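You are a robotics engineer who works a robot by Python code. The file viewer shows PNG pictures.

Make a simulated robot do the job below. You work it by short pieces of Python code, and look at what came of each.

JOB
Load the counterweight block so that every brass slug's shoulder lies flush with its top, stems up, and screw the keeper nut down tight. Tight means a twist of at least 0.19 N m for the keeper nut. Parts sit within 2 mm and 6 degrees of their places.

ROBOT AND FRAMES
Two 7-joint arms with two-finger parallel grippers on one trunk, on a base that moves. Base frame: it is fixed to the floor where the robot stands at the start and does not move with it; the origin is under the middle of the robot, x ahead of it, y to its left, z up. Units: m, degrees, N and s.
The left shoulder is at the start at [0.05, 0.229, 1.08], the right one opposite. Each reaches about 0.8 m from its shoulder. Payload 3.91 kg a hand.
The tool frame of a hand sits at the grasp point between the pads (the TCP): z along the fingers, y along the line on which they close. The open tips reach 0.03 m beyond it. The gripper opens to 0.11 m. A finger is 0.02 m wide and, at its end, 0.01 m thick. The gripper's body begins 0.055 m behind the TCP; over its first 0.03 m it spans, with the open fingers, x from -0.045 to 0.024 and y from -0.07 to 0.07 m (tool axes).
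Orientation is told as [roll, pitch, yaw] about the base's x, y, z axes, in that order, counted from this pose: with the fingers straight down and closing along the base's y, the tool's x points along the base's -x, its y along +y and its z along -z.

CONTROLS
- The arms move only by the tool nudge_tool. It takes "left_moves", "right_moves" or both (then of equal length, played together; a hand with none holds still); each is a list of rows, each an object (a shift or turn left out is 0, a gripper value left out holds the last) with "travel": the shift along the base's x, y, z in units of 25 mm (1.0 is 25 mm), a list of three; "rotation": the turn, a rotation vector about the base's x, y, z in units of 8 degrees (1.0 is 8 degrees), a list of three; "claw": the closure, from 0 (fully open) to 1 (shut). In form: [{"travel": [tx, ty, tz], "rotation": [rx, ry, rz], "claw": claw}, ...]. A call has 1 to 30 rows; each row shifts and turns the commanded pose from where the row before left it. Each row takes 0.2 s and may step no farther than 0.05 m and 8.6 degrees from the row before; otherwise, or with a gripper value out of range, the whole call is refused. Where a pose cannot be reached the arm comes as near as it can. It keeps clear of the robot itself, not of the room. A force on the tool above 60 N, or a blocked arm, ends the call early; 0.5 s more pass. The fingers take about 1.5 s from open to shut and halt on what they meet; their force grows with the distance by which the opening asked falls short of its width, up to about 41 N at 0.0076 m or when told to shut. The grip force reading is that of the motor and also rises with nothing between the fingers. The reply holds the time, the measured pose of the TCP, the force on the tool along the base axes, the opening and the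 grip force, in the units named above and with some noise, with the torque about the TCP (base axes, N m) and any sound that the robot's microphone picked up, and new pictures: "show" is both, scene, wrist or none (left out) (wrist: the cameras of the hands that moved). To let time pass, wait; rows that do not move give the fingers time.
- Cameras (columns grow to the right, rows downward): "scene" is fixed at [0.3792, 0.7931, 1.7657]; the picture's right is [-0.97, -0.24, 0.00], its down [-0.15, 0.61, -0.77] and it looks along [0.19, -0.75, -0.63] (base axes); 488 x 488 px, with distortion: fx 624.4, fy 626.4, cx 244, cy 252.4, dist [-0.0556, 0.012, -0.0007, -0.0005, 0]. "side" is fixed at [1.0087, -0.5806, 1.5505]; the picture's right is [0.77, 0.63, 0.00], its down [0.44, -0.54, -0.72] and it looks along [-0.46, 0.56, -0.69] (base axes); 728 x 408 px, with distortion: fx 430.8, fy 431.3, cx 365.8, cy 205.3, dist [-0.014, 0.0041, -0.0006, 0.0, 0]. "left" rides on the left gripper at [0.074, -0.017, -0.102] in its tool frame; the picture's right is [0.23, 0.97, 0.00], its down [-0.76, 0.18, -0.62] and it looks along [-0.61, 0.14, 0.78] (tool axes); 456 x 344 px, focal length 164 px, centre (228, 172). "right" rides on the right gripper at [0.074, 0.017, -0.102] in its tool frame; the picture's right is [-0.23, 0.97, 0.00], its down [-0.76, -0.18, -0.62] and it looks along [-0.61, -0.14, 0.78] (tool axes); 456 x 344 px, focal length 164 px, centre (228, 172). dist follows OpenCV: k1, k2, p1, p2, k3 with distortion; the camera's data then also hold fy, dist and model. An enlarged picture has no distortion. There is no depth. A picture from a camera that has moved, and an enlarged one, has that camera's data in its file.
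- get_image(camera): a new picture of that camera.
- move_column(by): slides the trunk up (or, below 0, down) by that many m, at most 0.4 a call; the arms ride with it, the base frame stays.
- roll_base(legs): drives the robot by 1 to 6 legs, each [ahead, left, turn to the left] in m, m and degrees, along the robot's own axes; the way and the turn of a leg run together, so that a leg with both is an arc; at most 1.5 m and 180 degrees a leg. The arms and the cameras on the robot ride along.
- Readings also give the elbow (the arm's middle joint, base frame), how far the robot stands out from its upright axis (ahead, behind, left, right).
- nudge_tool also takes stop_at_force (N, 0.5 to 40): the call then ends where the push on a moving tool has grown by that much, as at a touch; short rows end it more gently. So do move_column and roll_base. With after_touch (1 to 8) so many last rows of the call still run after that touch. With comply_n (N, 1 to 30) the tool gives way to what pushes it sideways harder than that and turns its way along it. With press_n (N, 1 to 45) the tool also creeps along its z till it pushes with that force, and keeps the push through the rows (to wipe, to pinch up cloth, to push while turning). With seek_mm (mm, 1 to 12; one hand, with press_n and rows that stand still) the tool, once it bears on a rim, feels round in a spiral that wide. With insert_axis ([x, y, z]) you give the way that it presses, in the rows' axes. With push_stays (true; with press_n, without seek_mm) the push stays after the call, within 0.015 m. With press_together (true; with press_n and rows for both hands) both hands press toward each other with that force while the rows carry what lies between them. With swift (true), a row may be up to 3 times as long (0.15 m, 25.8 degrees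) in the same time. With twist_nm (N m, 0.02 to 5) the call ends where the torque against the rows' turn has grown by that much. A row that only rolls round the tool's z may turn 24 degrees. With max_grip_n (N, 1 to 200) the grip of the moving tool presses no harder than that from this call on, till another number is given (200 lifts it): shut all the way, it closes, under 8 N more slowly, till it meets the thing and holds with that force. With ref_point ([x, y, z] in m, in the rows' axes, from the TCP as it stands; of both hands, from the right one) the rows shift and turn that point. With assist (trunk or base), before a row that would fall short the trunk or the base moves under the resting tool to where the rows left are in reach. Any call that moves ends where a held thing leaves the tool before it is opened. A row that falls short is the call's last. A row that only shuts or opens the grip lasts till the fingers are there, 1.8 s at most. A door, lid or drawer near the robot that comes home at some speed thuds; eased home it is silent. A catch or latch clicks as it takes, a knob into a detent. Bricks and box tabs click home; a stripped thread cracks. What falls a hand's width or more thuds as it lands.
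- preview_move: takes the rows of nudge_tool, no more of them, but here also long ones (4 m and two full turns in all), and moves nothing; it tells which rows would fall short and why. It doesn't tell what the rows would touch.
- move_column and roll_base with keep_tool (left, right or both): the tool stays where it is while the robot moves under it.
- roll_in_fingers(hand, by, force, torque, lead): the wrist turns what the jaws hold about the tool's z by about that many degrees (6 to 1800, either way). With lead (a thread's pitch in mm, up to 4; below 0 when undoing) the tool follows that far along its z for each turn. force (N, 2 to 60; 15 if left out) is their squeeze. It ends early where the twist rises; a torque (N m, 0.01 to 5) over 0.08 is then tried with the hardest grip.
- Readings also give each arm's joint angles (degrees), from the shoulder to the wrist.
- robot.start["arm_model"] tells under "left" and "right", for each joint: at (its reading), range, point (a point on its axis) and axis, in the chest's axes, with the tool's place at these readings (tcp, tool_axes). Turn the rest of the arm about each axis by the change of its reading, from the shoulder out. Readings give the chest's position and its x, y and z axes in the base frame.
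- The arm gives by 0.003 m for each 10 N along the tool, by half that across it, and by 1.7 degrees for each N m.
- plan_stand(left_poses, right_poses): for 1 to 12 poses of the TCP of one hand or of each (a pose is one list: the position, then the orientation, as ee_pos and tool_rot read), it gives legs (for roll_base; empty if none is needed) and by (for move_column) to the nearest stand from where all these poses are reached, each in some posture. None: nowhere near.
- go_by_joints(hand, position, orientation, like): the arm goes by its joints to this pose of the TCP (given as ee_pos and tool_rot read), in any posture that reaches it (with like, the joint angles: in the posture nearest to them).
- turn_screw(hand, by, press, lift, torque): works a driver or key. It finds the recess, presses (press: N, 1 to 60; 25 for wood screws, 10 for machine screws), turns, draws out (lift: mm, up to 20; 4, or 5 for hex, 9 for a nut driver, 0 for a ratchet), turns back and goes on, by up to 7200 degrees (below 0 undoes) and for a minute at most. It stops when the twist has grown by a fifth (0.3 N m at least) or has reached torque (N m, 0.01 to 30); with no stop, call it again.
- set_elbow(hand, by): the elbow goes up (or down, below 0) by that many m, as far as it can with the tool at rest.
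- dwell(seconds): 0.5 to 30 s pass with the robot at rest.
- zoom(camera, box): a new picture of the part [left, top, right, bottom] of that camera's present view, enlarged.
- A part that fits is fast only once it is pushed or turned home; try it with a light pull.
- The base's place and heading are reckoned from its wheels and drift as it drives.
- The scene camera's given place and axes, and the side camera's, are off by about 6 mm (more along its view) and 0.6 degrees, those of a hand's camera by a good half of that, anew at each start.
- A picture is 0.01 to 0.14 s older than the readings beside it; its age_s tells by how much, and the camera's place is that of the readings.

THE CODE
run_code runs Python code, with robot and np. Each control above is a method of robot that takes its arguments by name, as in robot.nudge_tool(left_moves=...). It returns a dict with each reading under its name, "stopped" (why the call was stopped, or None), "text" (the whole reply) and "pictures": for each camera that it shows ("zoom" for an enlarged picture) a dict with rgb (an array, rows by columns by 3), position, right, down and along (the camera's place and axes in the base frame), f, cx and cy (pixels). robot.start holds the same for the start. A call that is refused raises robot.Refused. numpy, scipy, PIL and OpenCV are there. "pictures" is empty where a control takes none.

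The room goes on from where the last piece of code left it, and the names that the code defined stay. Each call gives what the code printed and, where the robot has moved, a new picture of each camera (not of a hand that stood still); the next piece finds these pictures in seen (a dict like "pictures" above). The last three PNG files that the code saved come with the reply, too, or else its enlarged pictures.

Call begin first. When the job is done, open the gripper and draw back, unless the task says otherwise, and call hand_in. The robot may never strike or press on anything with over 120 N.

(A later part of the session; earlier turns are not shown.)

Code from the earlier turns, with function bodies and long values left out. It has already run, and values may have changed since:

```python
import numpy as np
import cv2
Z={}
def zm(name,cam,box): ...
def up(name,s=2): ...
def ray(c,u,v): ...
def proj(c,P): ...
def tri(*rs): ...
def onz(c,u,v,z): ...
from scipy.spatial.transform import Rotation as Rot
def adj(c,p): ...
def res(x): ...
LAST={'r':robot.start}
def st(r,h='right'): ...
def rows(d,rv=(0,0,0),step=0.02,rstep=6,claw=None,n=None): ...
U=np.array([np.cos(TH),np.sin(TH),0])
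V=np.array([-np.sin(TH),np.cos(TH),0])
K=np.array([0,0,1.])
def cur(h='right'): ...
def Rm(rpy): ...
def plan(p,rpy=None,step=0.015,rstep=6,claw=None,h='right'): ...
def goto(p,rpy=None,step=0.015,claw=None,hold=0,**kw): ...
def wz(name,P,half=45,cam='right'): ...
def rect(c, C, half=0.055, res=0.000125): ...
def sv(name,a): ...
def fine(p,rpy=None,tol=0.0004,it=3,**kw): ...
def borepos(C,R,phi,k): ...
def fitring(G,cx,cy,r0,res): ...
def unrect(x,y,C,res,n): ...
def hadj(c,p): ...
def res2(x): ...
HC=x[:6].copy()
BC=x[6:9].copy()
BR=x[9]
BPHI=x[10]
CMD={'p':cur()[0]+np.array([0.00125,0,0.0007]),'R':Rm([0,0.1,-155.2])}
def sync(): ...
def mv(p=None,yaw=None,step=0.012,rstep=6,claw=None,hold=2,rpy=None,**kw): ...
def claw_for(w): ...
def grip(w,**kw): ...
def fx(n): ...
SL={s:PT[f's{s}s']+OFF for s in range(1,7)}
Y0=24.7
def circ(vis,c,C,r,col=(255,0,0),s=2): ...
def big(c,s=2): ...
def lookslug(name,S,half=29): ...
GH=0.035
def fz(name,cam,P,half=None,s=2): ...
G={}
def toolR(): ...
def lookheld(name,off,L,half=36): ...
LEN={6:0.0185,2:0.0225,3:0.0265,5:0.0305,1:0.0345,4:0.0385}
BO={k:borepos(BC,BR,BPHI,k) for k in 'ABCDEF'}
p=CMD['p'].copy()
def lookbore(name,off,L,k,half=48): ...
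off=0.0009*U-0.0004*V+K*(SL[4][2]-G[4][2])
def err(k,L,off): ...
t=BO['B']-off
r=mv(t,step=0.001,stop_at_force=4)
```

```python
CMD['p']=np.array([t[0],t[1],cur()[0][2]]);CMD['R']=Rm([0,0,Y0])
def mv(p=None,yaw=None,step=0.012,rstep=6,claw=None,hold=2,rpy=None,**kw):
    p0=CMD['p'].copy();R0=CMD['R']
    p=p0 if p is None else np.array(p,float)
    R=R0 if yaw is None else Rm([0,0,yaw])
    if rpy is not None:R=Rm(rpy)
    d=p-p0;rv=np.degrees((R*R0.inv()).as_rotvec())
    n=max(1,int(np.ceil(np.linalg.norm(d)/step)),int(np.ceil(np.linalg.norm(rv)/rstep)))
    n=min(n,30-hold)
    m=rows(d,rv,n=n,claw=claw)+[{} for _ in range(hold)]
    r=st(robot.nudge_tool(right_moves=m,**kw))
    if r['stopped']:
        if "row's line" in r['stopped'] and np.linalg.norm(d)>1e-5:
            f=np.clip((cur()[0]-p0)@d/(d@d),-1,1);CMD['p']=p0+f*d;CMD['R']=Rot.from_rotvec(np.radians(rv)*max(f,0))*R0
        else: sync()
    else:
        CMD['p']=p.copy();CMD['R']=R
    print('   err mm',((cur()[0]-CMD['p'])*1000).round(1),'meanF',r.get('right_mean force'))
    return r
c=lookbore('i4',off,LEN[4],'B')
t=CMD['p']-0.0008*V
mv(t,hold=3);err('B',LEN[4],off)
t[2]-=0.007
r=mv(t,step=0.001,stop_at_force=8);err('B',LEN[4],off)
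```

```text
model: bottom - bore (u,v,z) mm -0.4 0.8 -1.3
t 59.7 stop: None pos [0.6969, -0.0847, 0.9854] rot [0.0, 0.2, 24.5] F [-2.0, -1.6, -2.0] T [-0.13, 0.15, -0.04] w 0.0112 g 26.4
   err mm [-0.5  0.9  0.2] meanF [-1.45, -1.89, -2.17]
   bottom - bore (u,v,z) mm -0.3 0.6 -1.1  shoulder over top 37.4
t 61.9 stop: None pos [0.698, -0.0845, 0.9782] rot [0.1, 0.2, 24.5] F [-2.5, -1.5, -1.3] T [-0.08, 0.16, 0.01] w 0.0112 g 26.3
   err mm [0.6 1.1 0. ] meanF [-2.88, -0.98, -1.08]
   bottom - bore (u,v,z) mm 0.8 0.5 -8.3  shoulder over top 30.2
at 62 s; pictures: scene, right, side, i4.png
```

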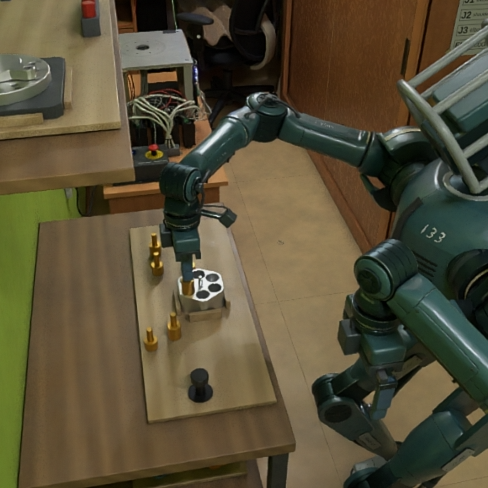

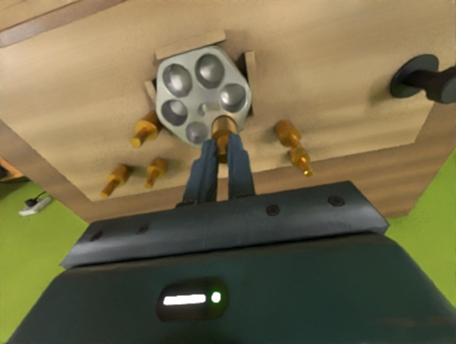

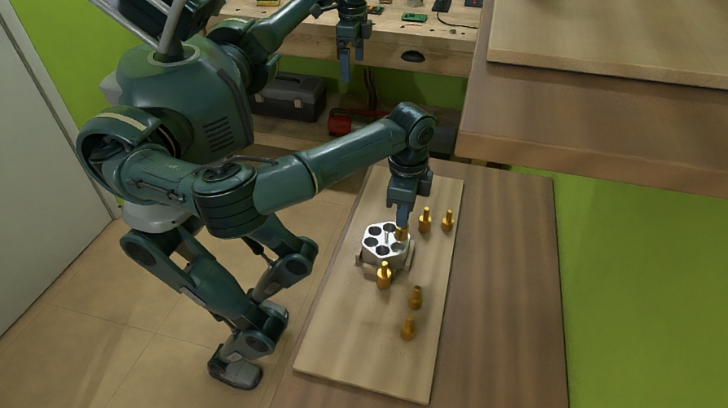

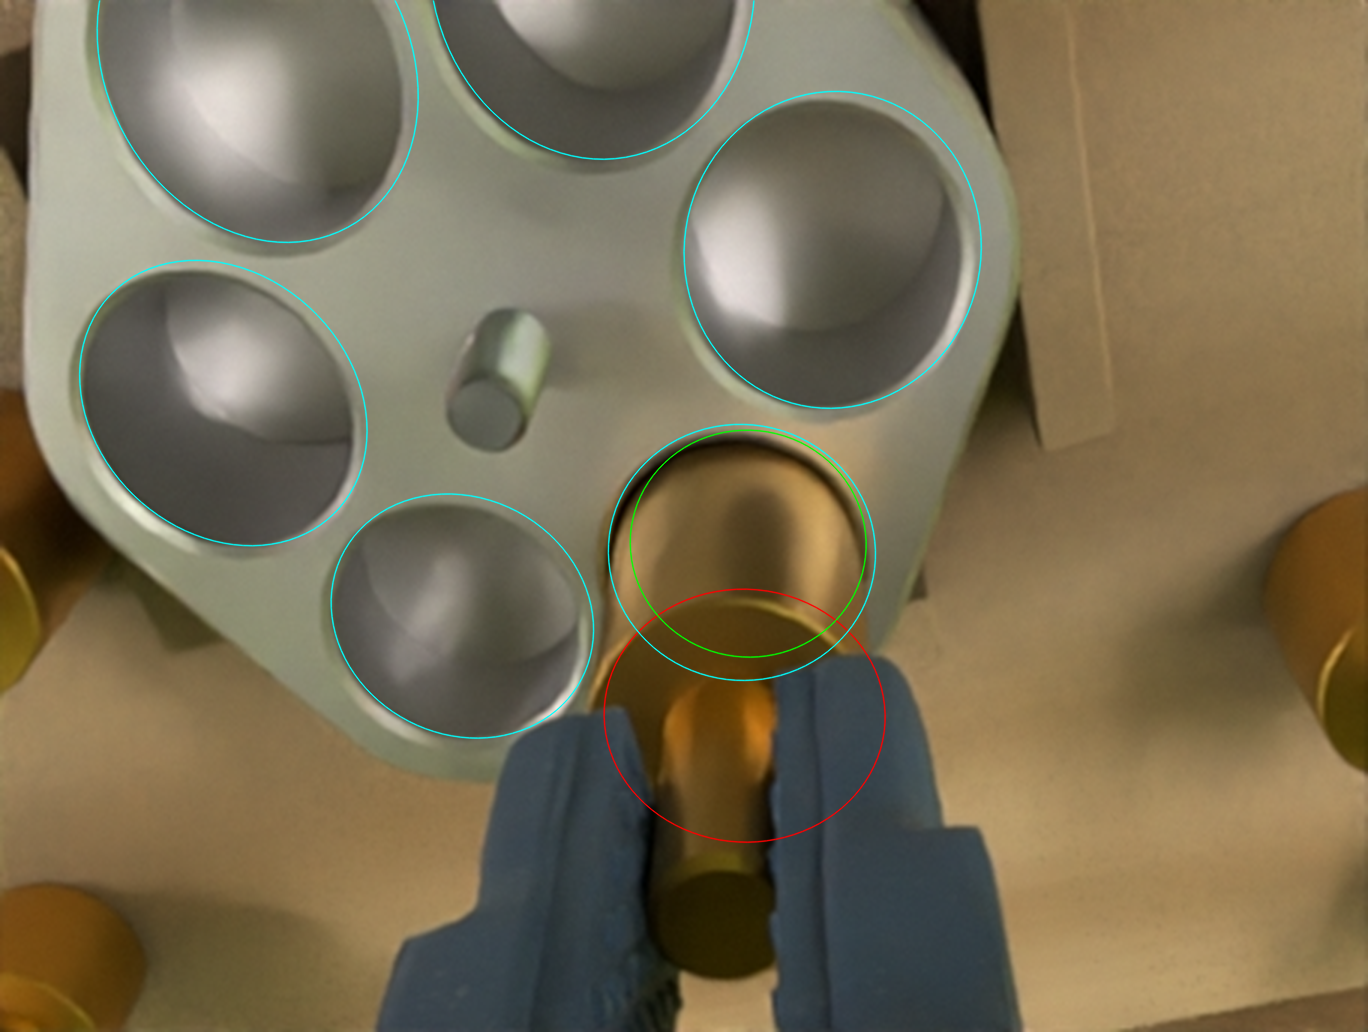

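```python
t=CMD['p']-0.0006*U
t[2]=BC[2]-off[2]+0.004
r=mv(t,step=0.0025,stop_at_force=8);err('B',LEN[4],off)
if not r['stopped']:
    t[2]-=0.007
    r=mv(t,step=0.0007,stop_at_force=5);err('B',LEN[4],off)
    r=st(robot.dwell(seconds=0.5));print(r.get('right_mean force'))
```

```text
t 64.7 stop: None pos [0.6988, -0.0854, 0.9529] rot [0.0, 0.1, 24.5] F [-2.8, -2.6, -1.1] T [-0.07, 0.09, -0.02] w 0.0112 g 26.3
   err mm [1.9 0.4 0.9] meanF [-2.85, -1.92, -1.26]
   bottom - bore (u,v,z) mm 1.3 -0.8 -33.6  shoulder over top 4.9
t 67.8 stop: stopped in row 13 (right hand): the force on the tool changed by as much as was asked; the commanded pose now lies on the row's line, as far along as the tool got pos [0.6984, -0.0853, 0.9473] rot [0.0, -0.2, 24.5] F [0.1, -0.6, -0.3] T [-0.01, 0.01, 0.01] w 0.0112 g 26.0
   err mm [1.5 0.5 0. ] meanF [0.34, -0.7, 3.67]
   bottom - bore (u,v,z) mm 1.3 -0.5 -39.2  shoulder over top -0.7
t 68.3 stop: None pos [0.6984, -0.0853, 0.9473] rot [0.0, -0.1, 24.5] F [0.4, -0.5, 0.0] T [0.05, 0.0, -0.02] w 0.0112 g 26.1
[0.26, -0.07, 0.19]
at 68 s; pictures: scene, right, side
```

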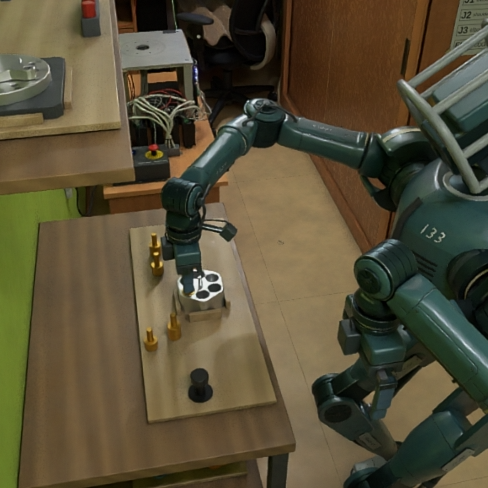

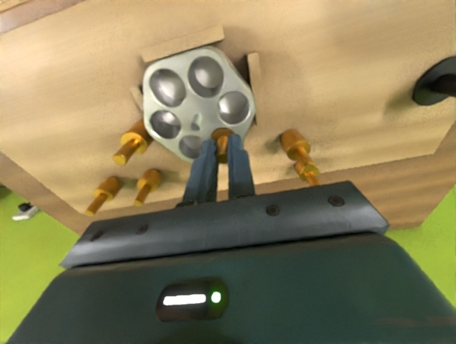

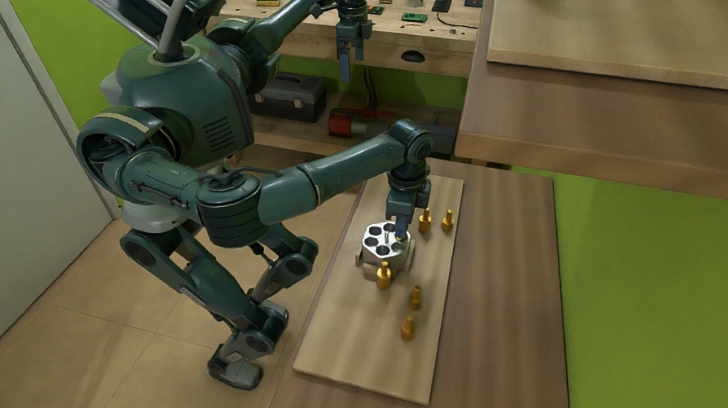

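```python
def release():
    grip(0.018)
    p=CMD['p'].copy();p[2]+=0.035
    r=mv(p,step=0.005,hold=0,stop_at_force=8)
    if r['stopped']:return r
    p[2]=1.005
    return mv(p,step=0.012,hold=0)
release()
CMD['p']=CMD['p']+np.array([0.0008,0,0])
p=SL[1].copy();p[2]=1.005
mv(p,Y0,claw=claw_for(0.034),hold=0)
mv(SL[1]+K*0.075,step=0.008,hold=3)
c=lookslug('g1',SL[1])
fz('a_sc','scene',BC+K*0.01);fz('a_si','side',BC+K*0.01);
```

```text
t 69.2 stop: None pos [0.6984, -0.0854, 0.9473] rot [0.0, -0.1, 24.5] F [-0.3, -0.6, -0.4] T [0.0, 0.0, -0.01] w 0.0183 g 0.0
t 71.2 stop: None pos [0.6974, -0.0844, 0.9821] rot [0.1, -0.3, 24.4] F [0.5, -1.3, 0.6] T [-0.01, 0.0, 0.0] w 0.0183 g 0.1
   err mm [ 0.5  1.4 -0.2] meanF None
t 71.9 stop: None pos [0.6981, -0.0856, 1.0043] rot [0.0, -0.1, 24.5] F [-0.4, 0.8, 0.4] T [0.06, -0.01, 0.01] w 0.0183 g 0.1
   err mm [ 1.2  0.2 -0.7] meanF None
t 73.8 stop: None pos [0.7263, -0.1741, 1.0059] rot [0.0, -0.1, 24.5] F [-0.1, -0.5, 0.0] T [0.04, -0.03, 0.01] w 0.0341 g 0.0
   err mm [ 1.8 -0.3  0.9] meanF None
t 75.2 stop: None pos [0.725, -0.1728, 0.9772] rot [0.0, -0.1, 24.5] F [1.0, -0.2, -0.2] T [0.04, -0.01, 0.03] w 0.0341 g 0.1
   err mm [0.5 1.  0.5] meanF [0.09, -0.07, -0.04]
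at 75 s; pictures: scene, right, side, g1.png, a_sc.png, a_si.png
```

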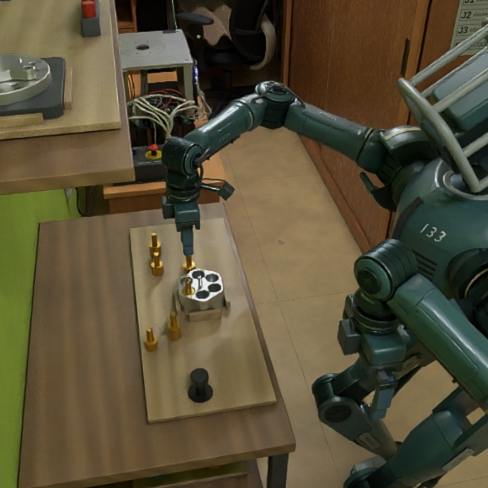

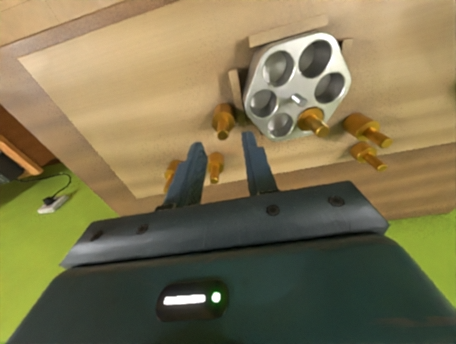

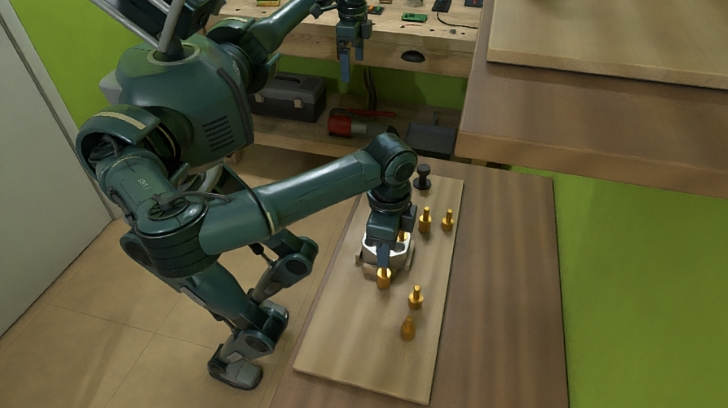

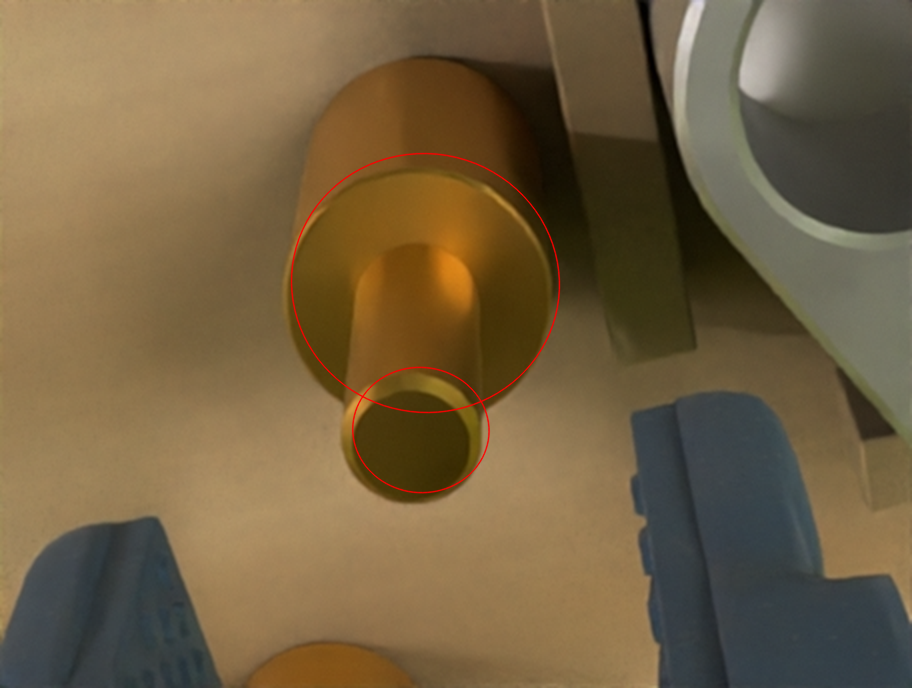

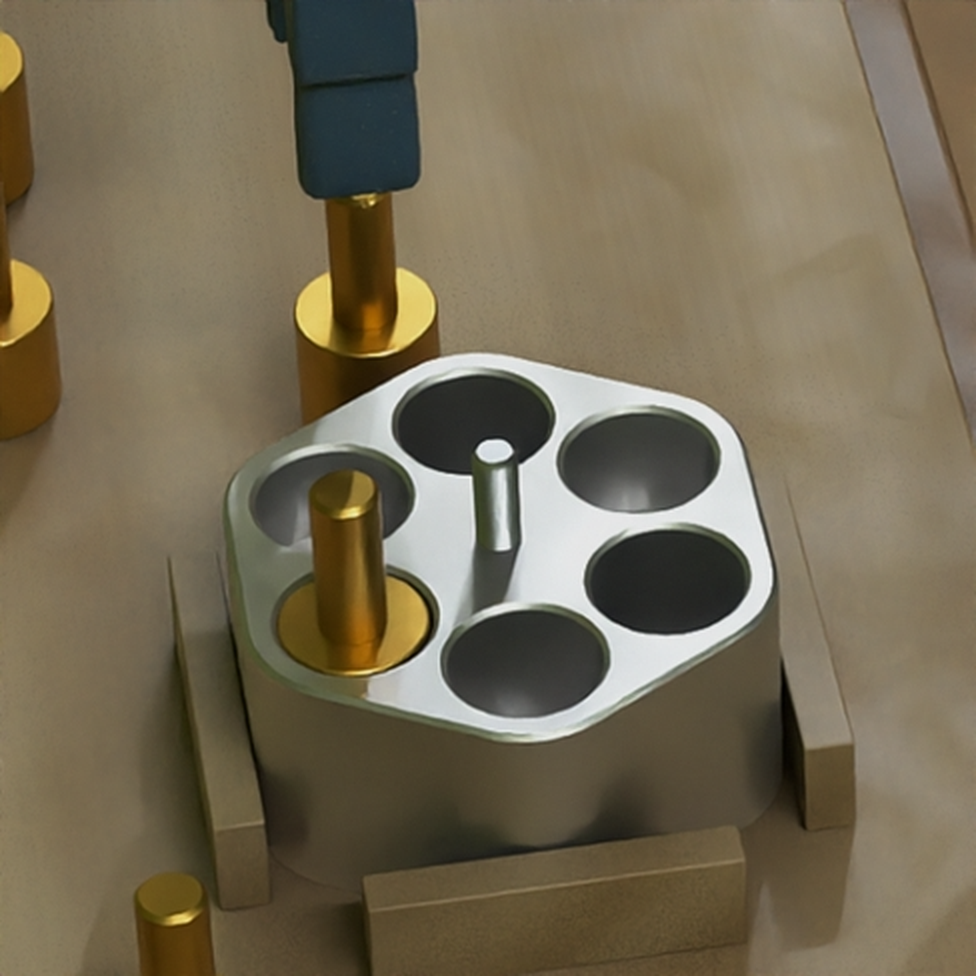

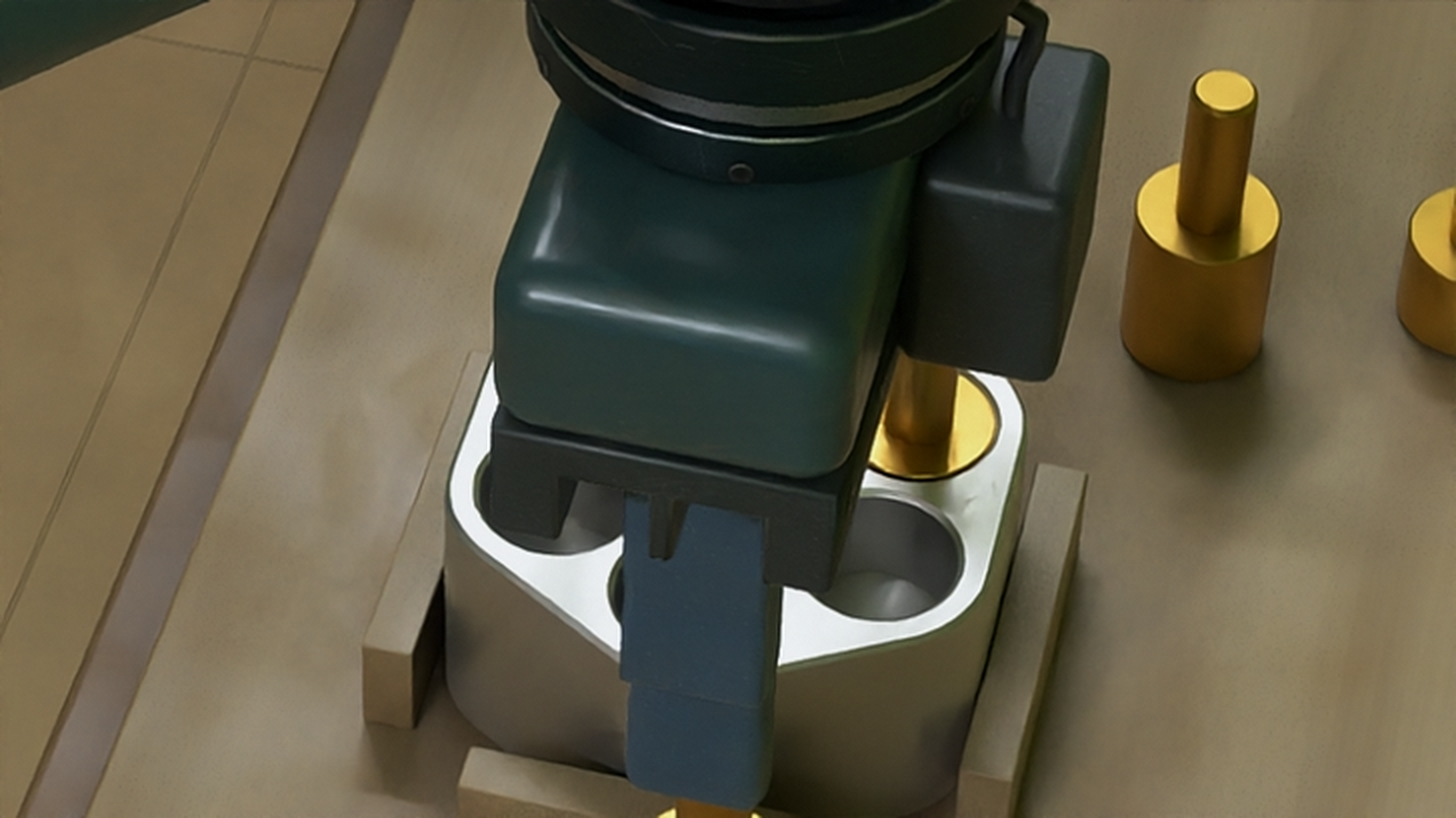

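```python
def upd(s,c,sh,tp):
    a=onz(c,sh[0]/2,sh[1]/2,SL[s][2]);b=onz(c,tp[0]/2,tp[1]/2,SL[s][2]+0.03)
    print('shift mm',(((a+b)/2-SL[s])[:2]*1000).round(1));SL[s][:2]=(a[:2]+b[:2])/2
def bias(k=0.7):
    e=cur()[0]-CMD['p'];CMD['p']=CMD['p']+k*e*np.array([1,1,0.5])
def down_to(s,w=0.024):
    bias()
    mv(SL[s]+K*0.066,claw=claw_for(w),hold=2)
    bias(0.4)
    r=mv(SL[s]+K*GH,step=0.004,stop_at_force=5,hold=3)
    e=cur()[0]-SL[s];print('tcp - slug (u,v,z)',round(e@U*1000,1),round(e@V*1000,1),round(e[2]*1000,1))
    return r
upd(1,c,(419,297),(413,442))
r=down_to(1)
c=lookslug('g1b',SL[1],half=32)
```

```text
shift mm [ 1.  -0.5]
t 75.9 stop: None pos [0.7252, -0.1749, 0.9672] rot [0.0, -0.2, 24.4] F [0.5, -0.2, 0.7] T [0.01, 0.01, -0.02] w 0.0241 g 0.1
   err mm [-0.4 -0.7 -0.5] meanF [-0.49, 0.0, -0.45]
t 78.3 stop: None pos [0.7258, -0.1736, 0.9355] rot [0.0, -0.3, 24.4] F [0.3, -0.2, -0.8] T [0.01, 0.02, 0.0] w 0.0241 g 0.0
   err mm [ 0.2  0.6 -1.2] meanF [-0.06, 0.2, -0.08]
tcp - slug (u,v,z) 0.5 0.5 33.8
at 78 s; pictures: scene, right, side, g1b.png
```

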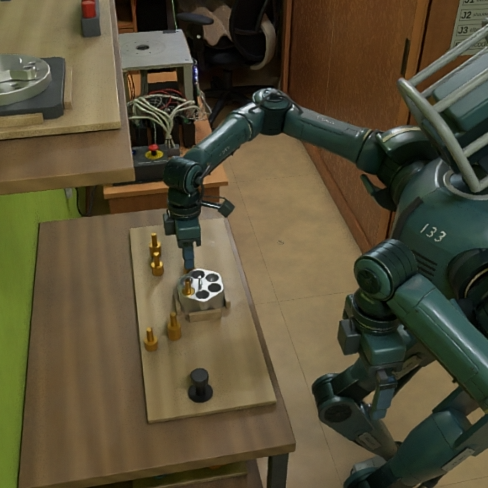

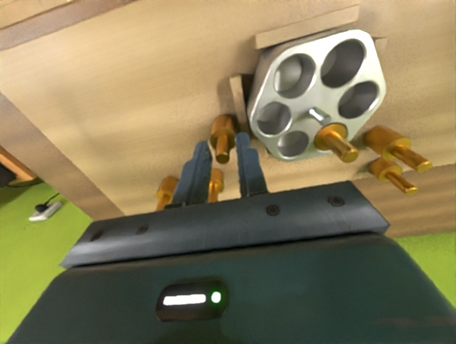

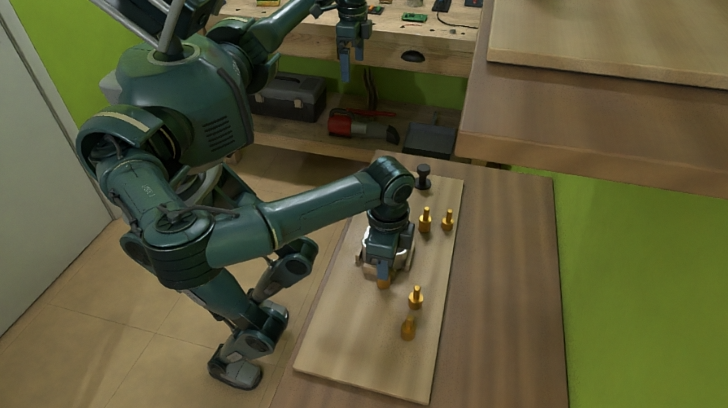

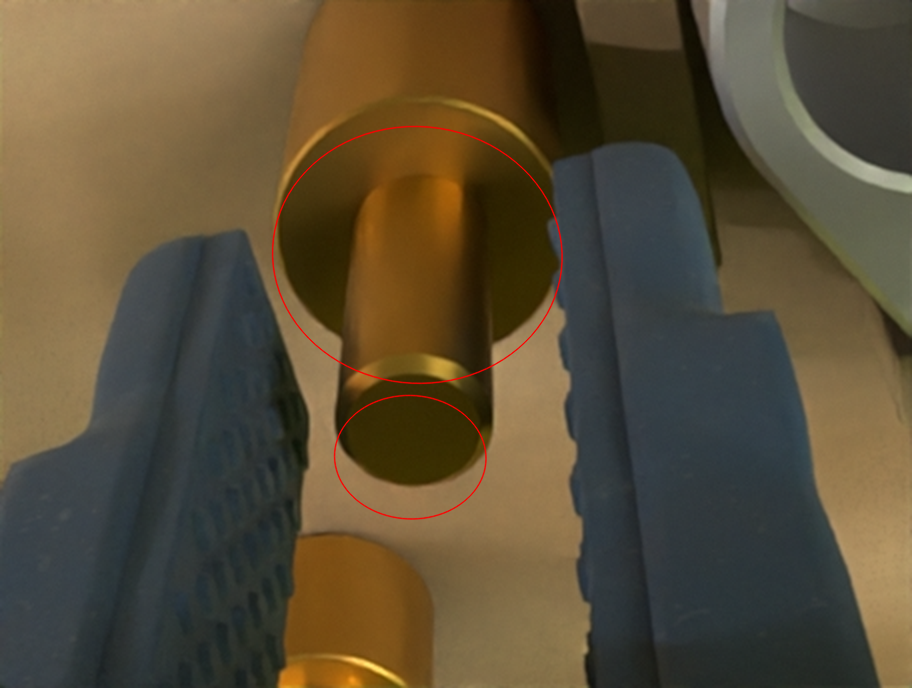

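```python
for n in ['g4b','h4','i4','g1','g1b']:
    print(n,Z[n]['f'],Z[n]['cx'],Z[n]['cy'],Z[n]['rgb'].shape,Z[n]['age_s'])
L_=[]
for i in range(4):
    z=robot.zoom(camera='right',box=[180,110,266,174])['pictures']['zoom'];Z[f'j{i}']=z
    print(z['f'],z['cx'],z['cy'],z['position'],z['along'])
    cc=hadj(z,HC);vis=big(cc,2);circ(vis,cc,SL[1],0.0128);circ(vis,cc,SL[1]+K*0.03,0.0057)
    L_.append(cv2.resize(vis,None,fx=0.75,fy=0.75,interpolation=cv2.INTER_AREA))
g0=cv2.cvtColor(Z['j0']['rgb'].astype(np.uint8),cv2.COLOR_RGB2GRAY).astype(np.float32)
for i in range(1,4):
    print(cv2.phaseCorrelate(g0,cv2.cvtColor(Z[f'j{i}']['rgb'].astype(np.uint8),cv2.COLOR_RGB2GRAY).astype(np.float32)))
sv('j',np.vstack([np.hstack(L_[:2]),np.hstack(L_[2:])]))
```

```text
g4b 878.7 230.7 295.4 (344, 456, 3) 0.026
h4 778.0 228.0 324.0 (344, 456, 3) 0.051
i4 586.9 258.5 354.8 (344, 456, 3) 0.042
g1 970.0 236.9 438.5 (344, 456, 3) 0.048
g1b 878.7 236.0 284.7 (344, 456, 3) 0.03
868.5 254.5 331.1 [ 0.6506 -0.1885  1.0371] [ 0.6117  0.1237 -0.7814]
868.5 254.5 331.1 [ 0.6506 -0.1885  1.0371] [ 0.6117  0.1237 -0.7814]
868.5 254.5 331.1 [ 0.6506 -0.1885  1.0371] [ 0.6117  0.1237 -0.7814]
868.5 254.5 331.1 [ 0.6506 -0.1885  1.0371] [ 0.6117  0.1237 -0.7814]
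((0.024324686156205644, -0.001079986054520532), 0.9752477652938277)
((0.03452768323072064, -0.011130276059446942), 0.9778236491591842)
((0.022122084866509795, 0.011113502330459823), 0.9804499765678688)
at 78 s; pictures: j.png
```

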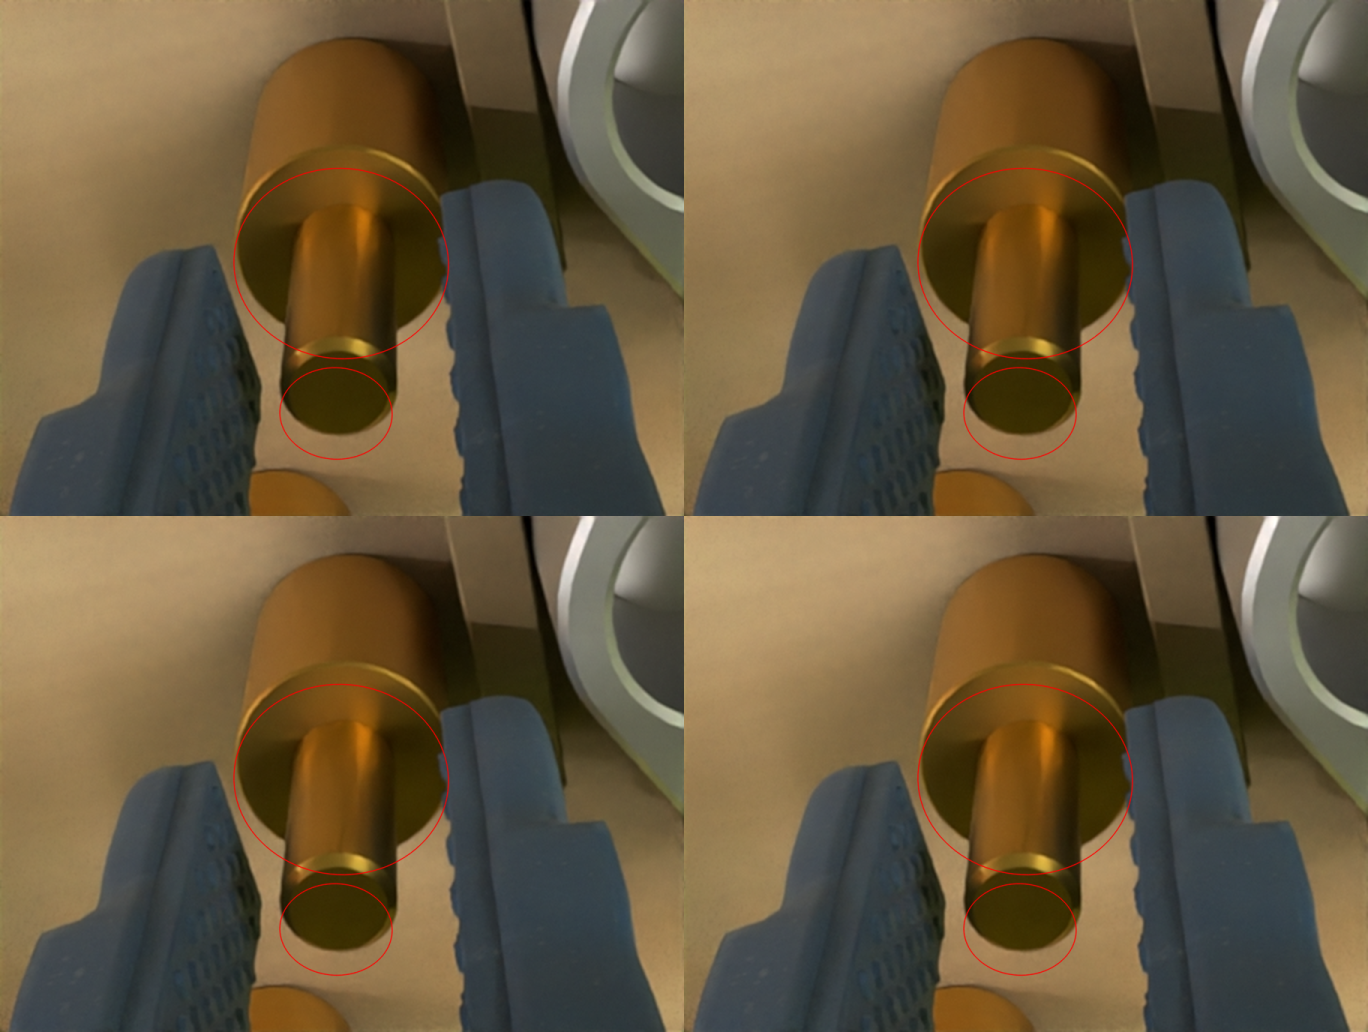

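```python
r=mv(CMD['p']-0.0028*U-0.0003*V+K*0.001,hold=3,show='wrist')
c=r['pictures']['right']
Mc=np.array([c['right'],c['down'],c['along']]).T
R_=toolR();CT_R=Mc.T@R_;CT_p=Mc.T@(cur()[0]-c['position'])
def toolof(c):
    M=np.array([c['right'],c['down'],c['along']]).T
    return np.array(c['position'])+M@CT_p, M@CT_R      # R: x=forward(U at Y0), y=left, z=up
c=lookslug('g1b',SL[1],half=32);print(toolof(Z['g1b'])[0])
def pick(s):
    grip(0.017)
    grip(0,max_grip_n=30)
    G[s]=cur()[0].copy()
    mv(CMD['p']+K*0.015,step=0.005,hold=0)
    p=CMD['p'].copy();p[2]=1.03
    mv(p,Y0,step=0.012)
def lookheld(name,off,L,half=32):
    z=wz(name,cur()[0]-K*0.04,half=half);T,R=toolof(z);Sh=T+R@off
    c=hadj(z,HC);vis=big(c)
    circ(vis,c,Sh,0.0126);circ(vis,c,Sh+R@K*0.03,0.005);circ(vis,c,Sh-R@K*L,0.0126,(0,255,0));sv(name,vis);return c
```

```text
t 79.2 stop: None pos [0.7244, -0.1739, 0.9374] rot [0.0, -0.2, 24.4] F [0.4, -0.3, 0.4] T [-0.01, 0.01, 0.01] w 0.0241 g 0.0
   err mm [ 1.3  1.8 -0.3] meanF [-0.19, -0.25, 0.31]
[ 0.72440162 -0.17389991  0.93740537]
at 79 s; pictures: scene, side, g1b.png
```

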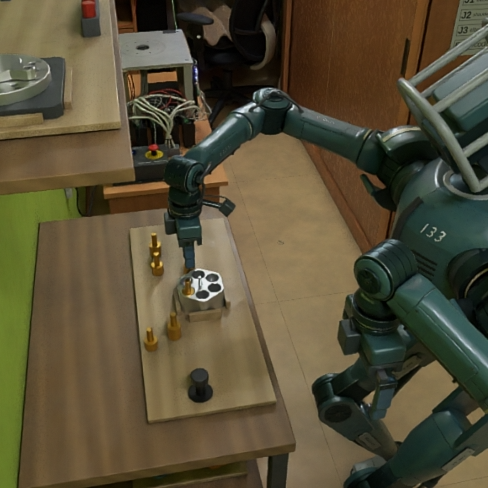

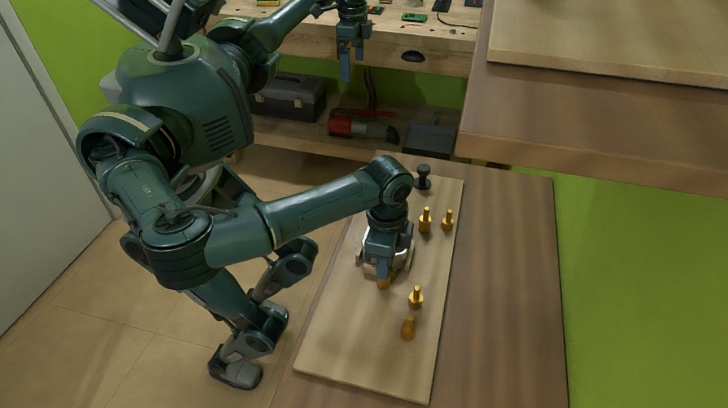

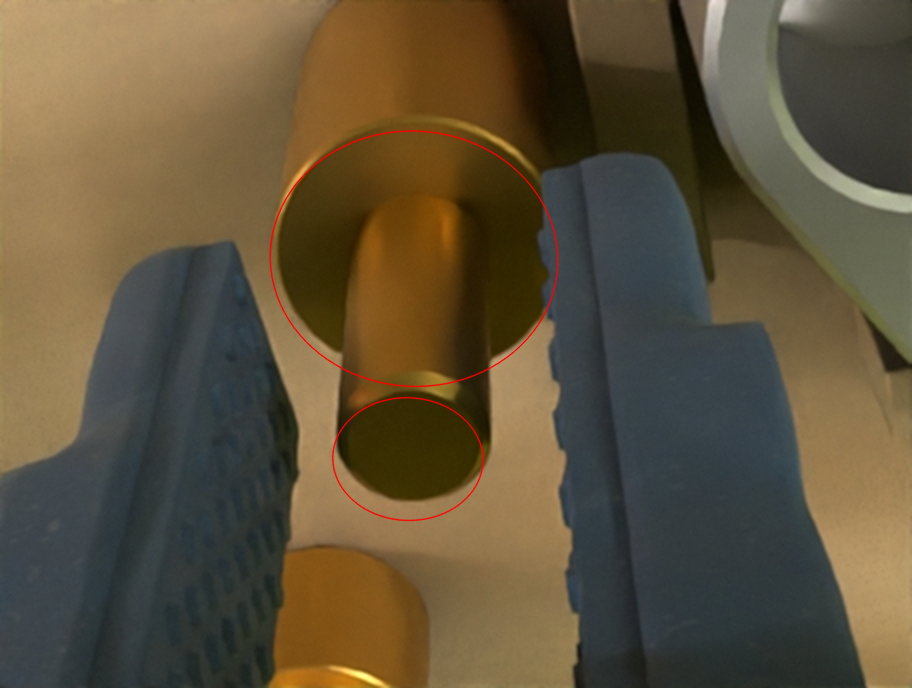

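```python
pick(1)
off=np.array([-0.0006,0,SL[1][2]-G[1][2]])
c=lookheld('h1',off,LEN[1])
```

```text
t 80.2 stop: None pos [0.7245, -0.1739, 0.9374] rot [0.0, -0.2, 24.4] F [0.2, 0.1, -0.3] T [0.02, 0.01, 0.01] w 0.0173 g 0.1
t 81.4 stop: None pos [0.7244, -0.1739, 0.9374] rot [-0.1, -0.2, 24.4] F [-0.2, 1.2, -0.4] T [-0.03, 0.02, 0.0] w 0.0111 g 25.5
t 82.6 stop: None pos [0.7239, -0.1741, 0.9537] rot [0.2, -0.2, 24.5] F [-0.7, 0.4, -1.9] T [0.0, 0.03, 0.01] w 0.0111 g 26.3
   err mm [0.8 1.6 1. ] meanF None
t 84.5 stop: None pos [0.7227, -0.1765, 1.0311] rot [0.1, -0.2, 24.4] F [-0.6, 0.3, -3.2] T [-0.01, -0.01, -0.01] w 0.0111 g 25.9
   err mm [-0.4 -0.8  1.1] meanF [0.21, -0.43, -1.97]
at 85 s; pictures: scene, right, side, h1.png
```

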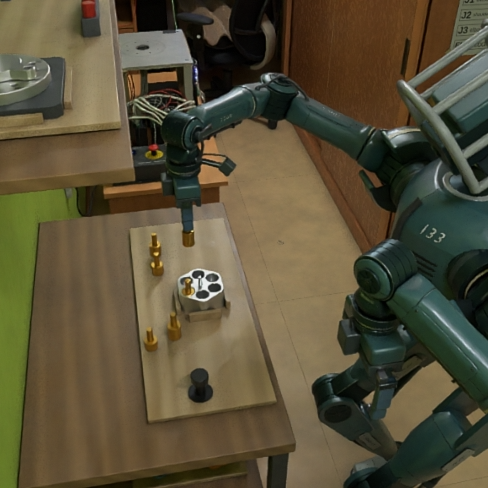

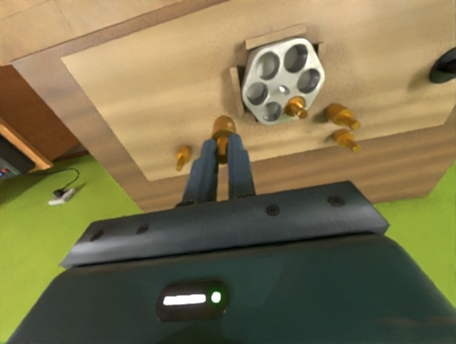

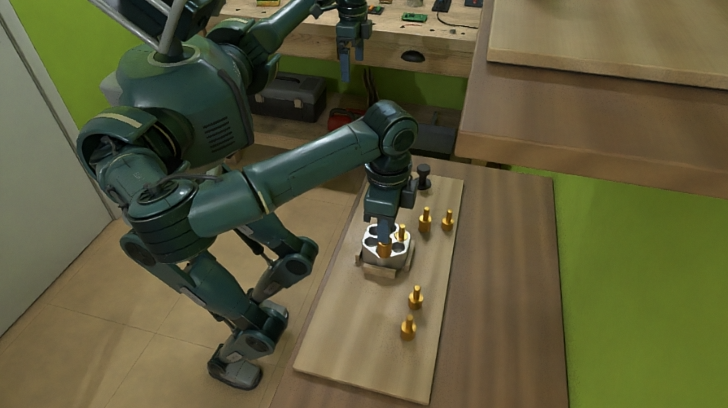

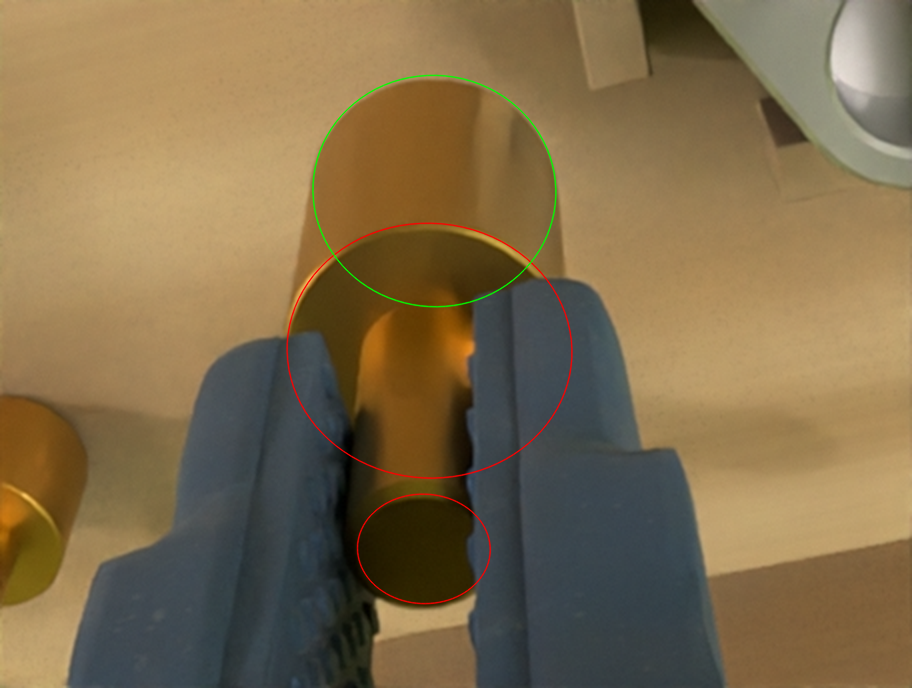

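```python
off=np.array([-0.0004,-0.0002,SL[1][2]-G[1][2]])
R0=Rm([0,0,Y0]).as_matrix()
def lookbore(name,off,L,k,half=44):
    z=wz(name,BO[k]*0.7+BC*0.3+K*0.006,half=half);T,R=toolof(z);Sh=T+R@off;Bt=Sh-R@K*L
    c=hadj(z,HC);vis=big(c,3)
    circ(vis,c,Sh,0.0126,s=3);circ(vis,c,Bt,0.0126,(0,255,0),s=3)
    for kk in BO:circ(vis,c,BO[kk],0.0141,(0,255,255),s=3)
    sv(name,vis)
    e=Bt-BO[k];print('picture: bottom - bore (u,v,z) mm',round(e@U*1000,1),round(e@V*1000,1),round(e[2]*1000,1))
    return c
def hover(s,k,off):
    t=BO[k]-R0@off;t[2]=1.03
    mv(t,Y0,step=0.015,hold=1);bias(0.5)
    t[2]=BC[2]+LEN[s]-off[2]+0.012
    r=mv(t,step=0.008,stop_at_force=5);bias(0.5)
    assert not r['stopped']
    t[2]-=0.009
    r=mv(t,step=0.0015,stop_at_force=5,hold=3)
    return lookbore(f'i{s}',off,LEN[s],k)
c=hover(1,'F',off)
```

```text
t 86.5 stop: None pos [0.65, -0.1065, 1.0296] rot [0.1, -0.1, 24.4] F [-0.2, -0.2, -1.5] T [0.02, 0.0, 0.0] w 0.0111 g 25.6
   err mm [ 0.4  1.  -0.4] meanF None
t 88.5 stop: None pos [0.649, -0.1072, 0.9944] rot [0.1, -0.2, 24.4] F [0.3, 0.6, -2.0] T [-0.01, 0.0, 0.01] w 0.0111 g 26.2
   err mm [-0.6  0.3 -0. ] meanF [0.35, 0.21, -2.23]
t 90.5 stop: None pos [0.6518, -0.1083, 0.9852] rot [0.0, -0.2, 24.4] F [-0.4, -0.3, -1.0] T [0.02, 0.01, 0.01] w 0.0111 g 25.8
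   err mm [ 2.2 -0.8 -0.2] meanF [0.19, 0.05, -1.7]
picture: bottom - bore (u,v,z) mm 1.0 -1.6 3.8
at 91 s; pictures: scene, right, side, i1.png
```

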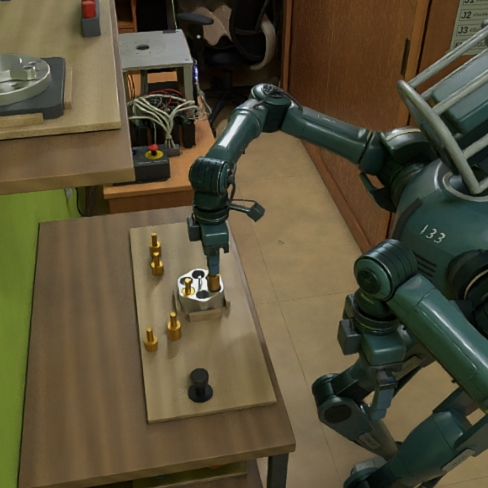

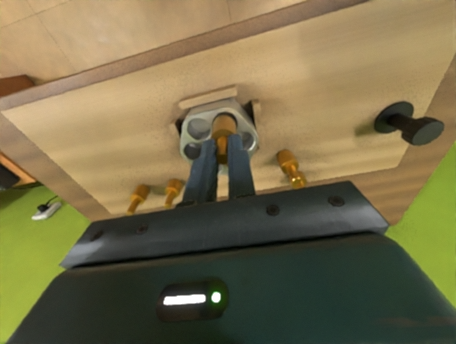

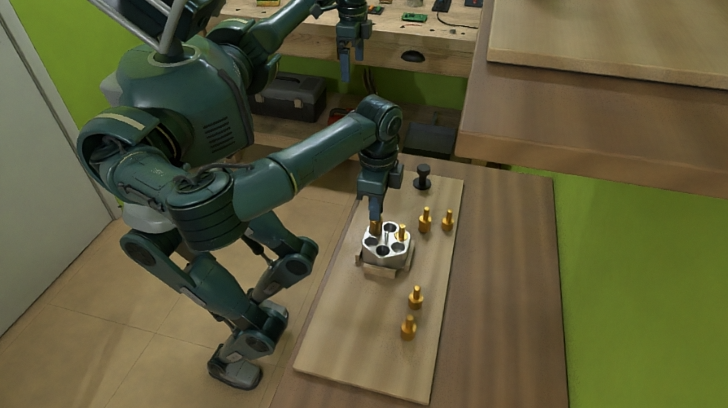

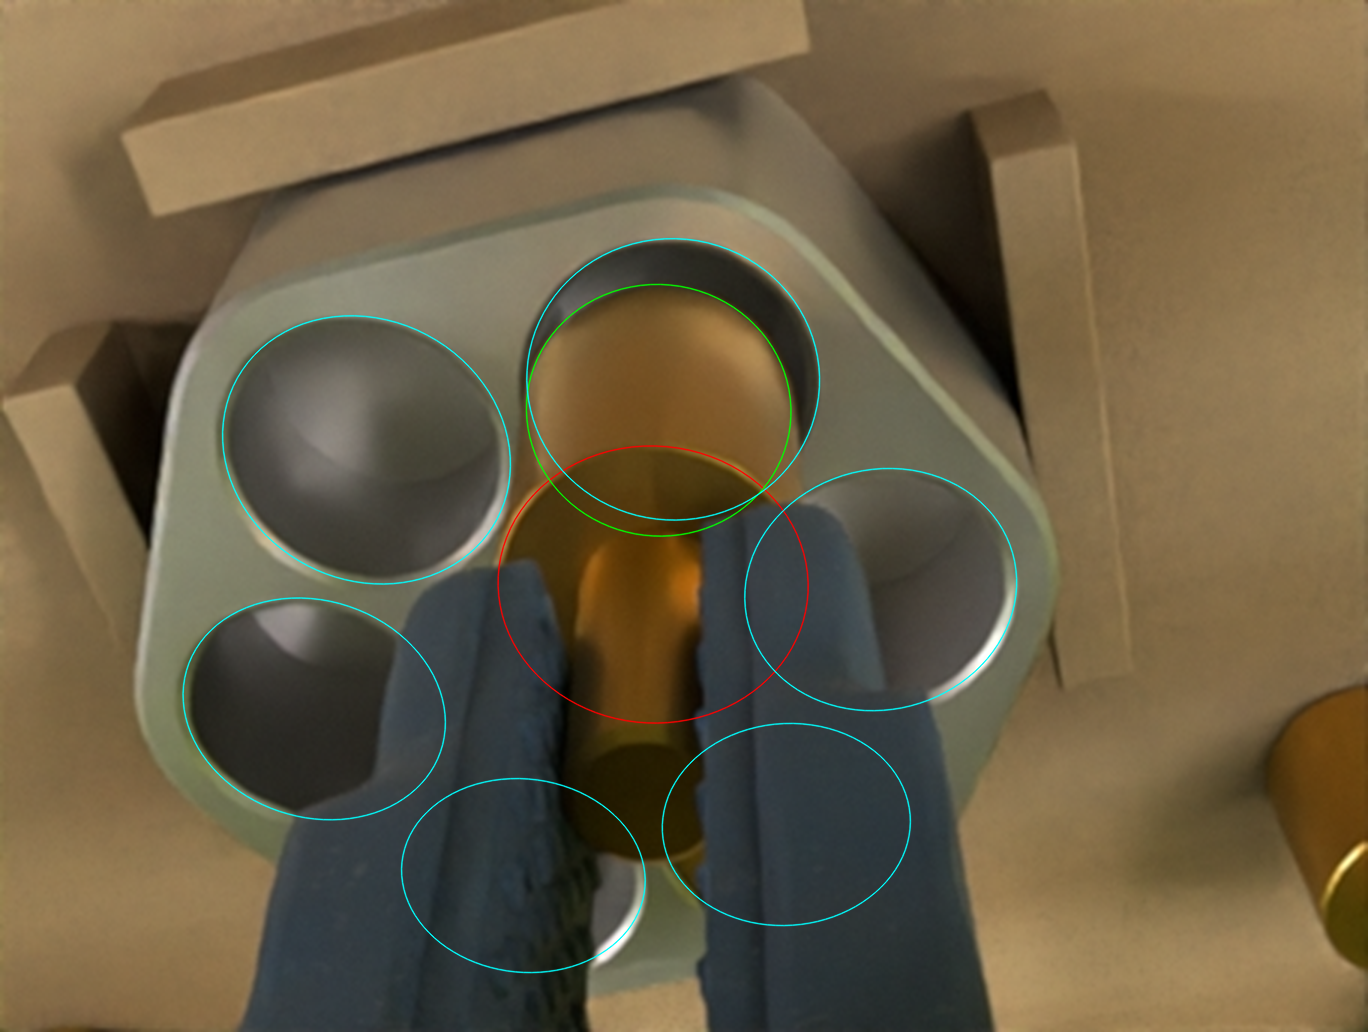

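```python
def err(k,L,off):
    R=toolR();Bt=cur()[0]+R@(off-K*L);e=Bt-BO[k]
    print('   bottom - bore (u,v,z) mm',round(e@U*1000,1),round(e@V*1000,1),round(e[2]*1000,1),' shoulder over top',round((e[2]+L)*1000,1));return e
def insert(s,k,off,gain=0.6):
    L=LEN[s]
    e=err(k,L,off);t=CMD['p']-gain*e*np.array([1,1,0])
    t[2]=BC[2]+L-off[2]+0.002
    mv(t,step=0.001,stop_at_force=6,hold=2);e=err(k,L,off)
    t=t-0.4*e*np.array([1,1,0]);t[2]-=0.009
    r=mv(t,step=0.001,stop_at_force=9);e=err(k,L,off)
    if r['stopped']:return False
    return seat(s,k,off)
def seat(s,k,off):
    L=LEN[s];F=np.array(LAST['r'].get('right_mean force') or LAST['r']['right_wrist_force'])
    t=CMD['p']+np.clip(F*0.00015,-0.001,0.001)*np.array([1,1,0]);t[2]=BC[2]-off[2]+0.003
    r=mv(t,step=0.002,stop_at_force=8);err(k,L,off)
    if r['stopped']:return False
    t[2]-=0.0065
    r=mv(t,step=0.0006,stop_at_force=5);e=err(k,L,off)
    r2=st(robot.dwell(seconds=0.5));print(r2.get('right_mean force'))
    return bool(r['stopped']) and abs(e[2]+L+0.0005)<0.0015
print(insert(1,'F',off))
```

```text
bottom - bore (u,v,z) mm 1.9 -1.7 2.8  shoulder over top 37.3
t 91.5 stop: None pos [0.6489, -0.1075, 0.9838] rot [0.1, -0.2, 24.4] F [0.0, -0.3, -1.3] T [-0.03, -0.02, 0.0] w 0.0111 g 26.2
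   err mm [ 0.7 -0.5 -0.6] meanF [-0.22, 0.09, -1.54]
   bottom - bore (u,v,z) mm -0.4 0.4 1.4  shoulder over top 35.9
t 94.1 stop: None pos [0.6494, -0.1075, 0.9752] rot [0.0, 0.1, 24.5] F [-2.3, -2.2, -1.0] T [-0.05, 0.14, 0.01] w 0.0111 g 26.2
   err mm [ 1.  -0.4 -0.2] meanF [-1.59, -0.94, -1.04]
   bottom - bore (u,v,z) mm -0.3 0.1 -7.2  shoulder over top 27.3
t 97.3 stop: None pos [0.6494, -0.1081, 0.9498] rot [0.1, -0.1, 24.4] F [0.4, -0.6, -1.5] T [-0.02, 0.01, -0.01] w 0.0111 g 26.6
   err mm [ 1.2 -0.9 -1.1] meanF [0.46, 0.32, -1.76]
   bottom - bore (u,v,z) mm -0.3 -0.4 -32.6  shoulder over top 1.9
t 100.0 stop: stopped in row 11 (right hand): the force on the tool changed by as much as was asked; the commanded pose now lies on the row's line, as far along as the tool got pos [0.6488, -0.107, 0.948] rot [0.0, -0.1, 24.4] F [-0.5, -0.2, 0.8] T [0.0, -0.04, 0.02] w 0.0111 g 25.7
   err mm [0.6 0.2 0. ] meanF None
   bottom - bore (u,v,z) mm -0.4 0.8 -34.4  shoulder over top 0.1
t 100.5 stop: None pos [0.6488, -0.107, 0.948] rot [0.0, -0.1, 24.4] F [-0.1, -0.1, -0.3] T [-0.01, -0.03, 0.01] w 0.0111 g 26.2
[0.74, -0.01, 0.06]
True
at 100 s; pictures: scene, right, side
```

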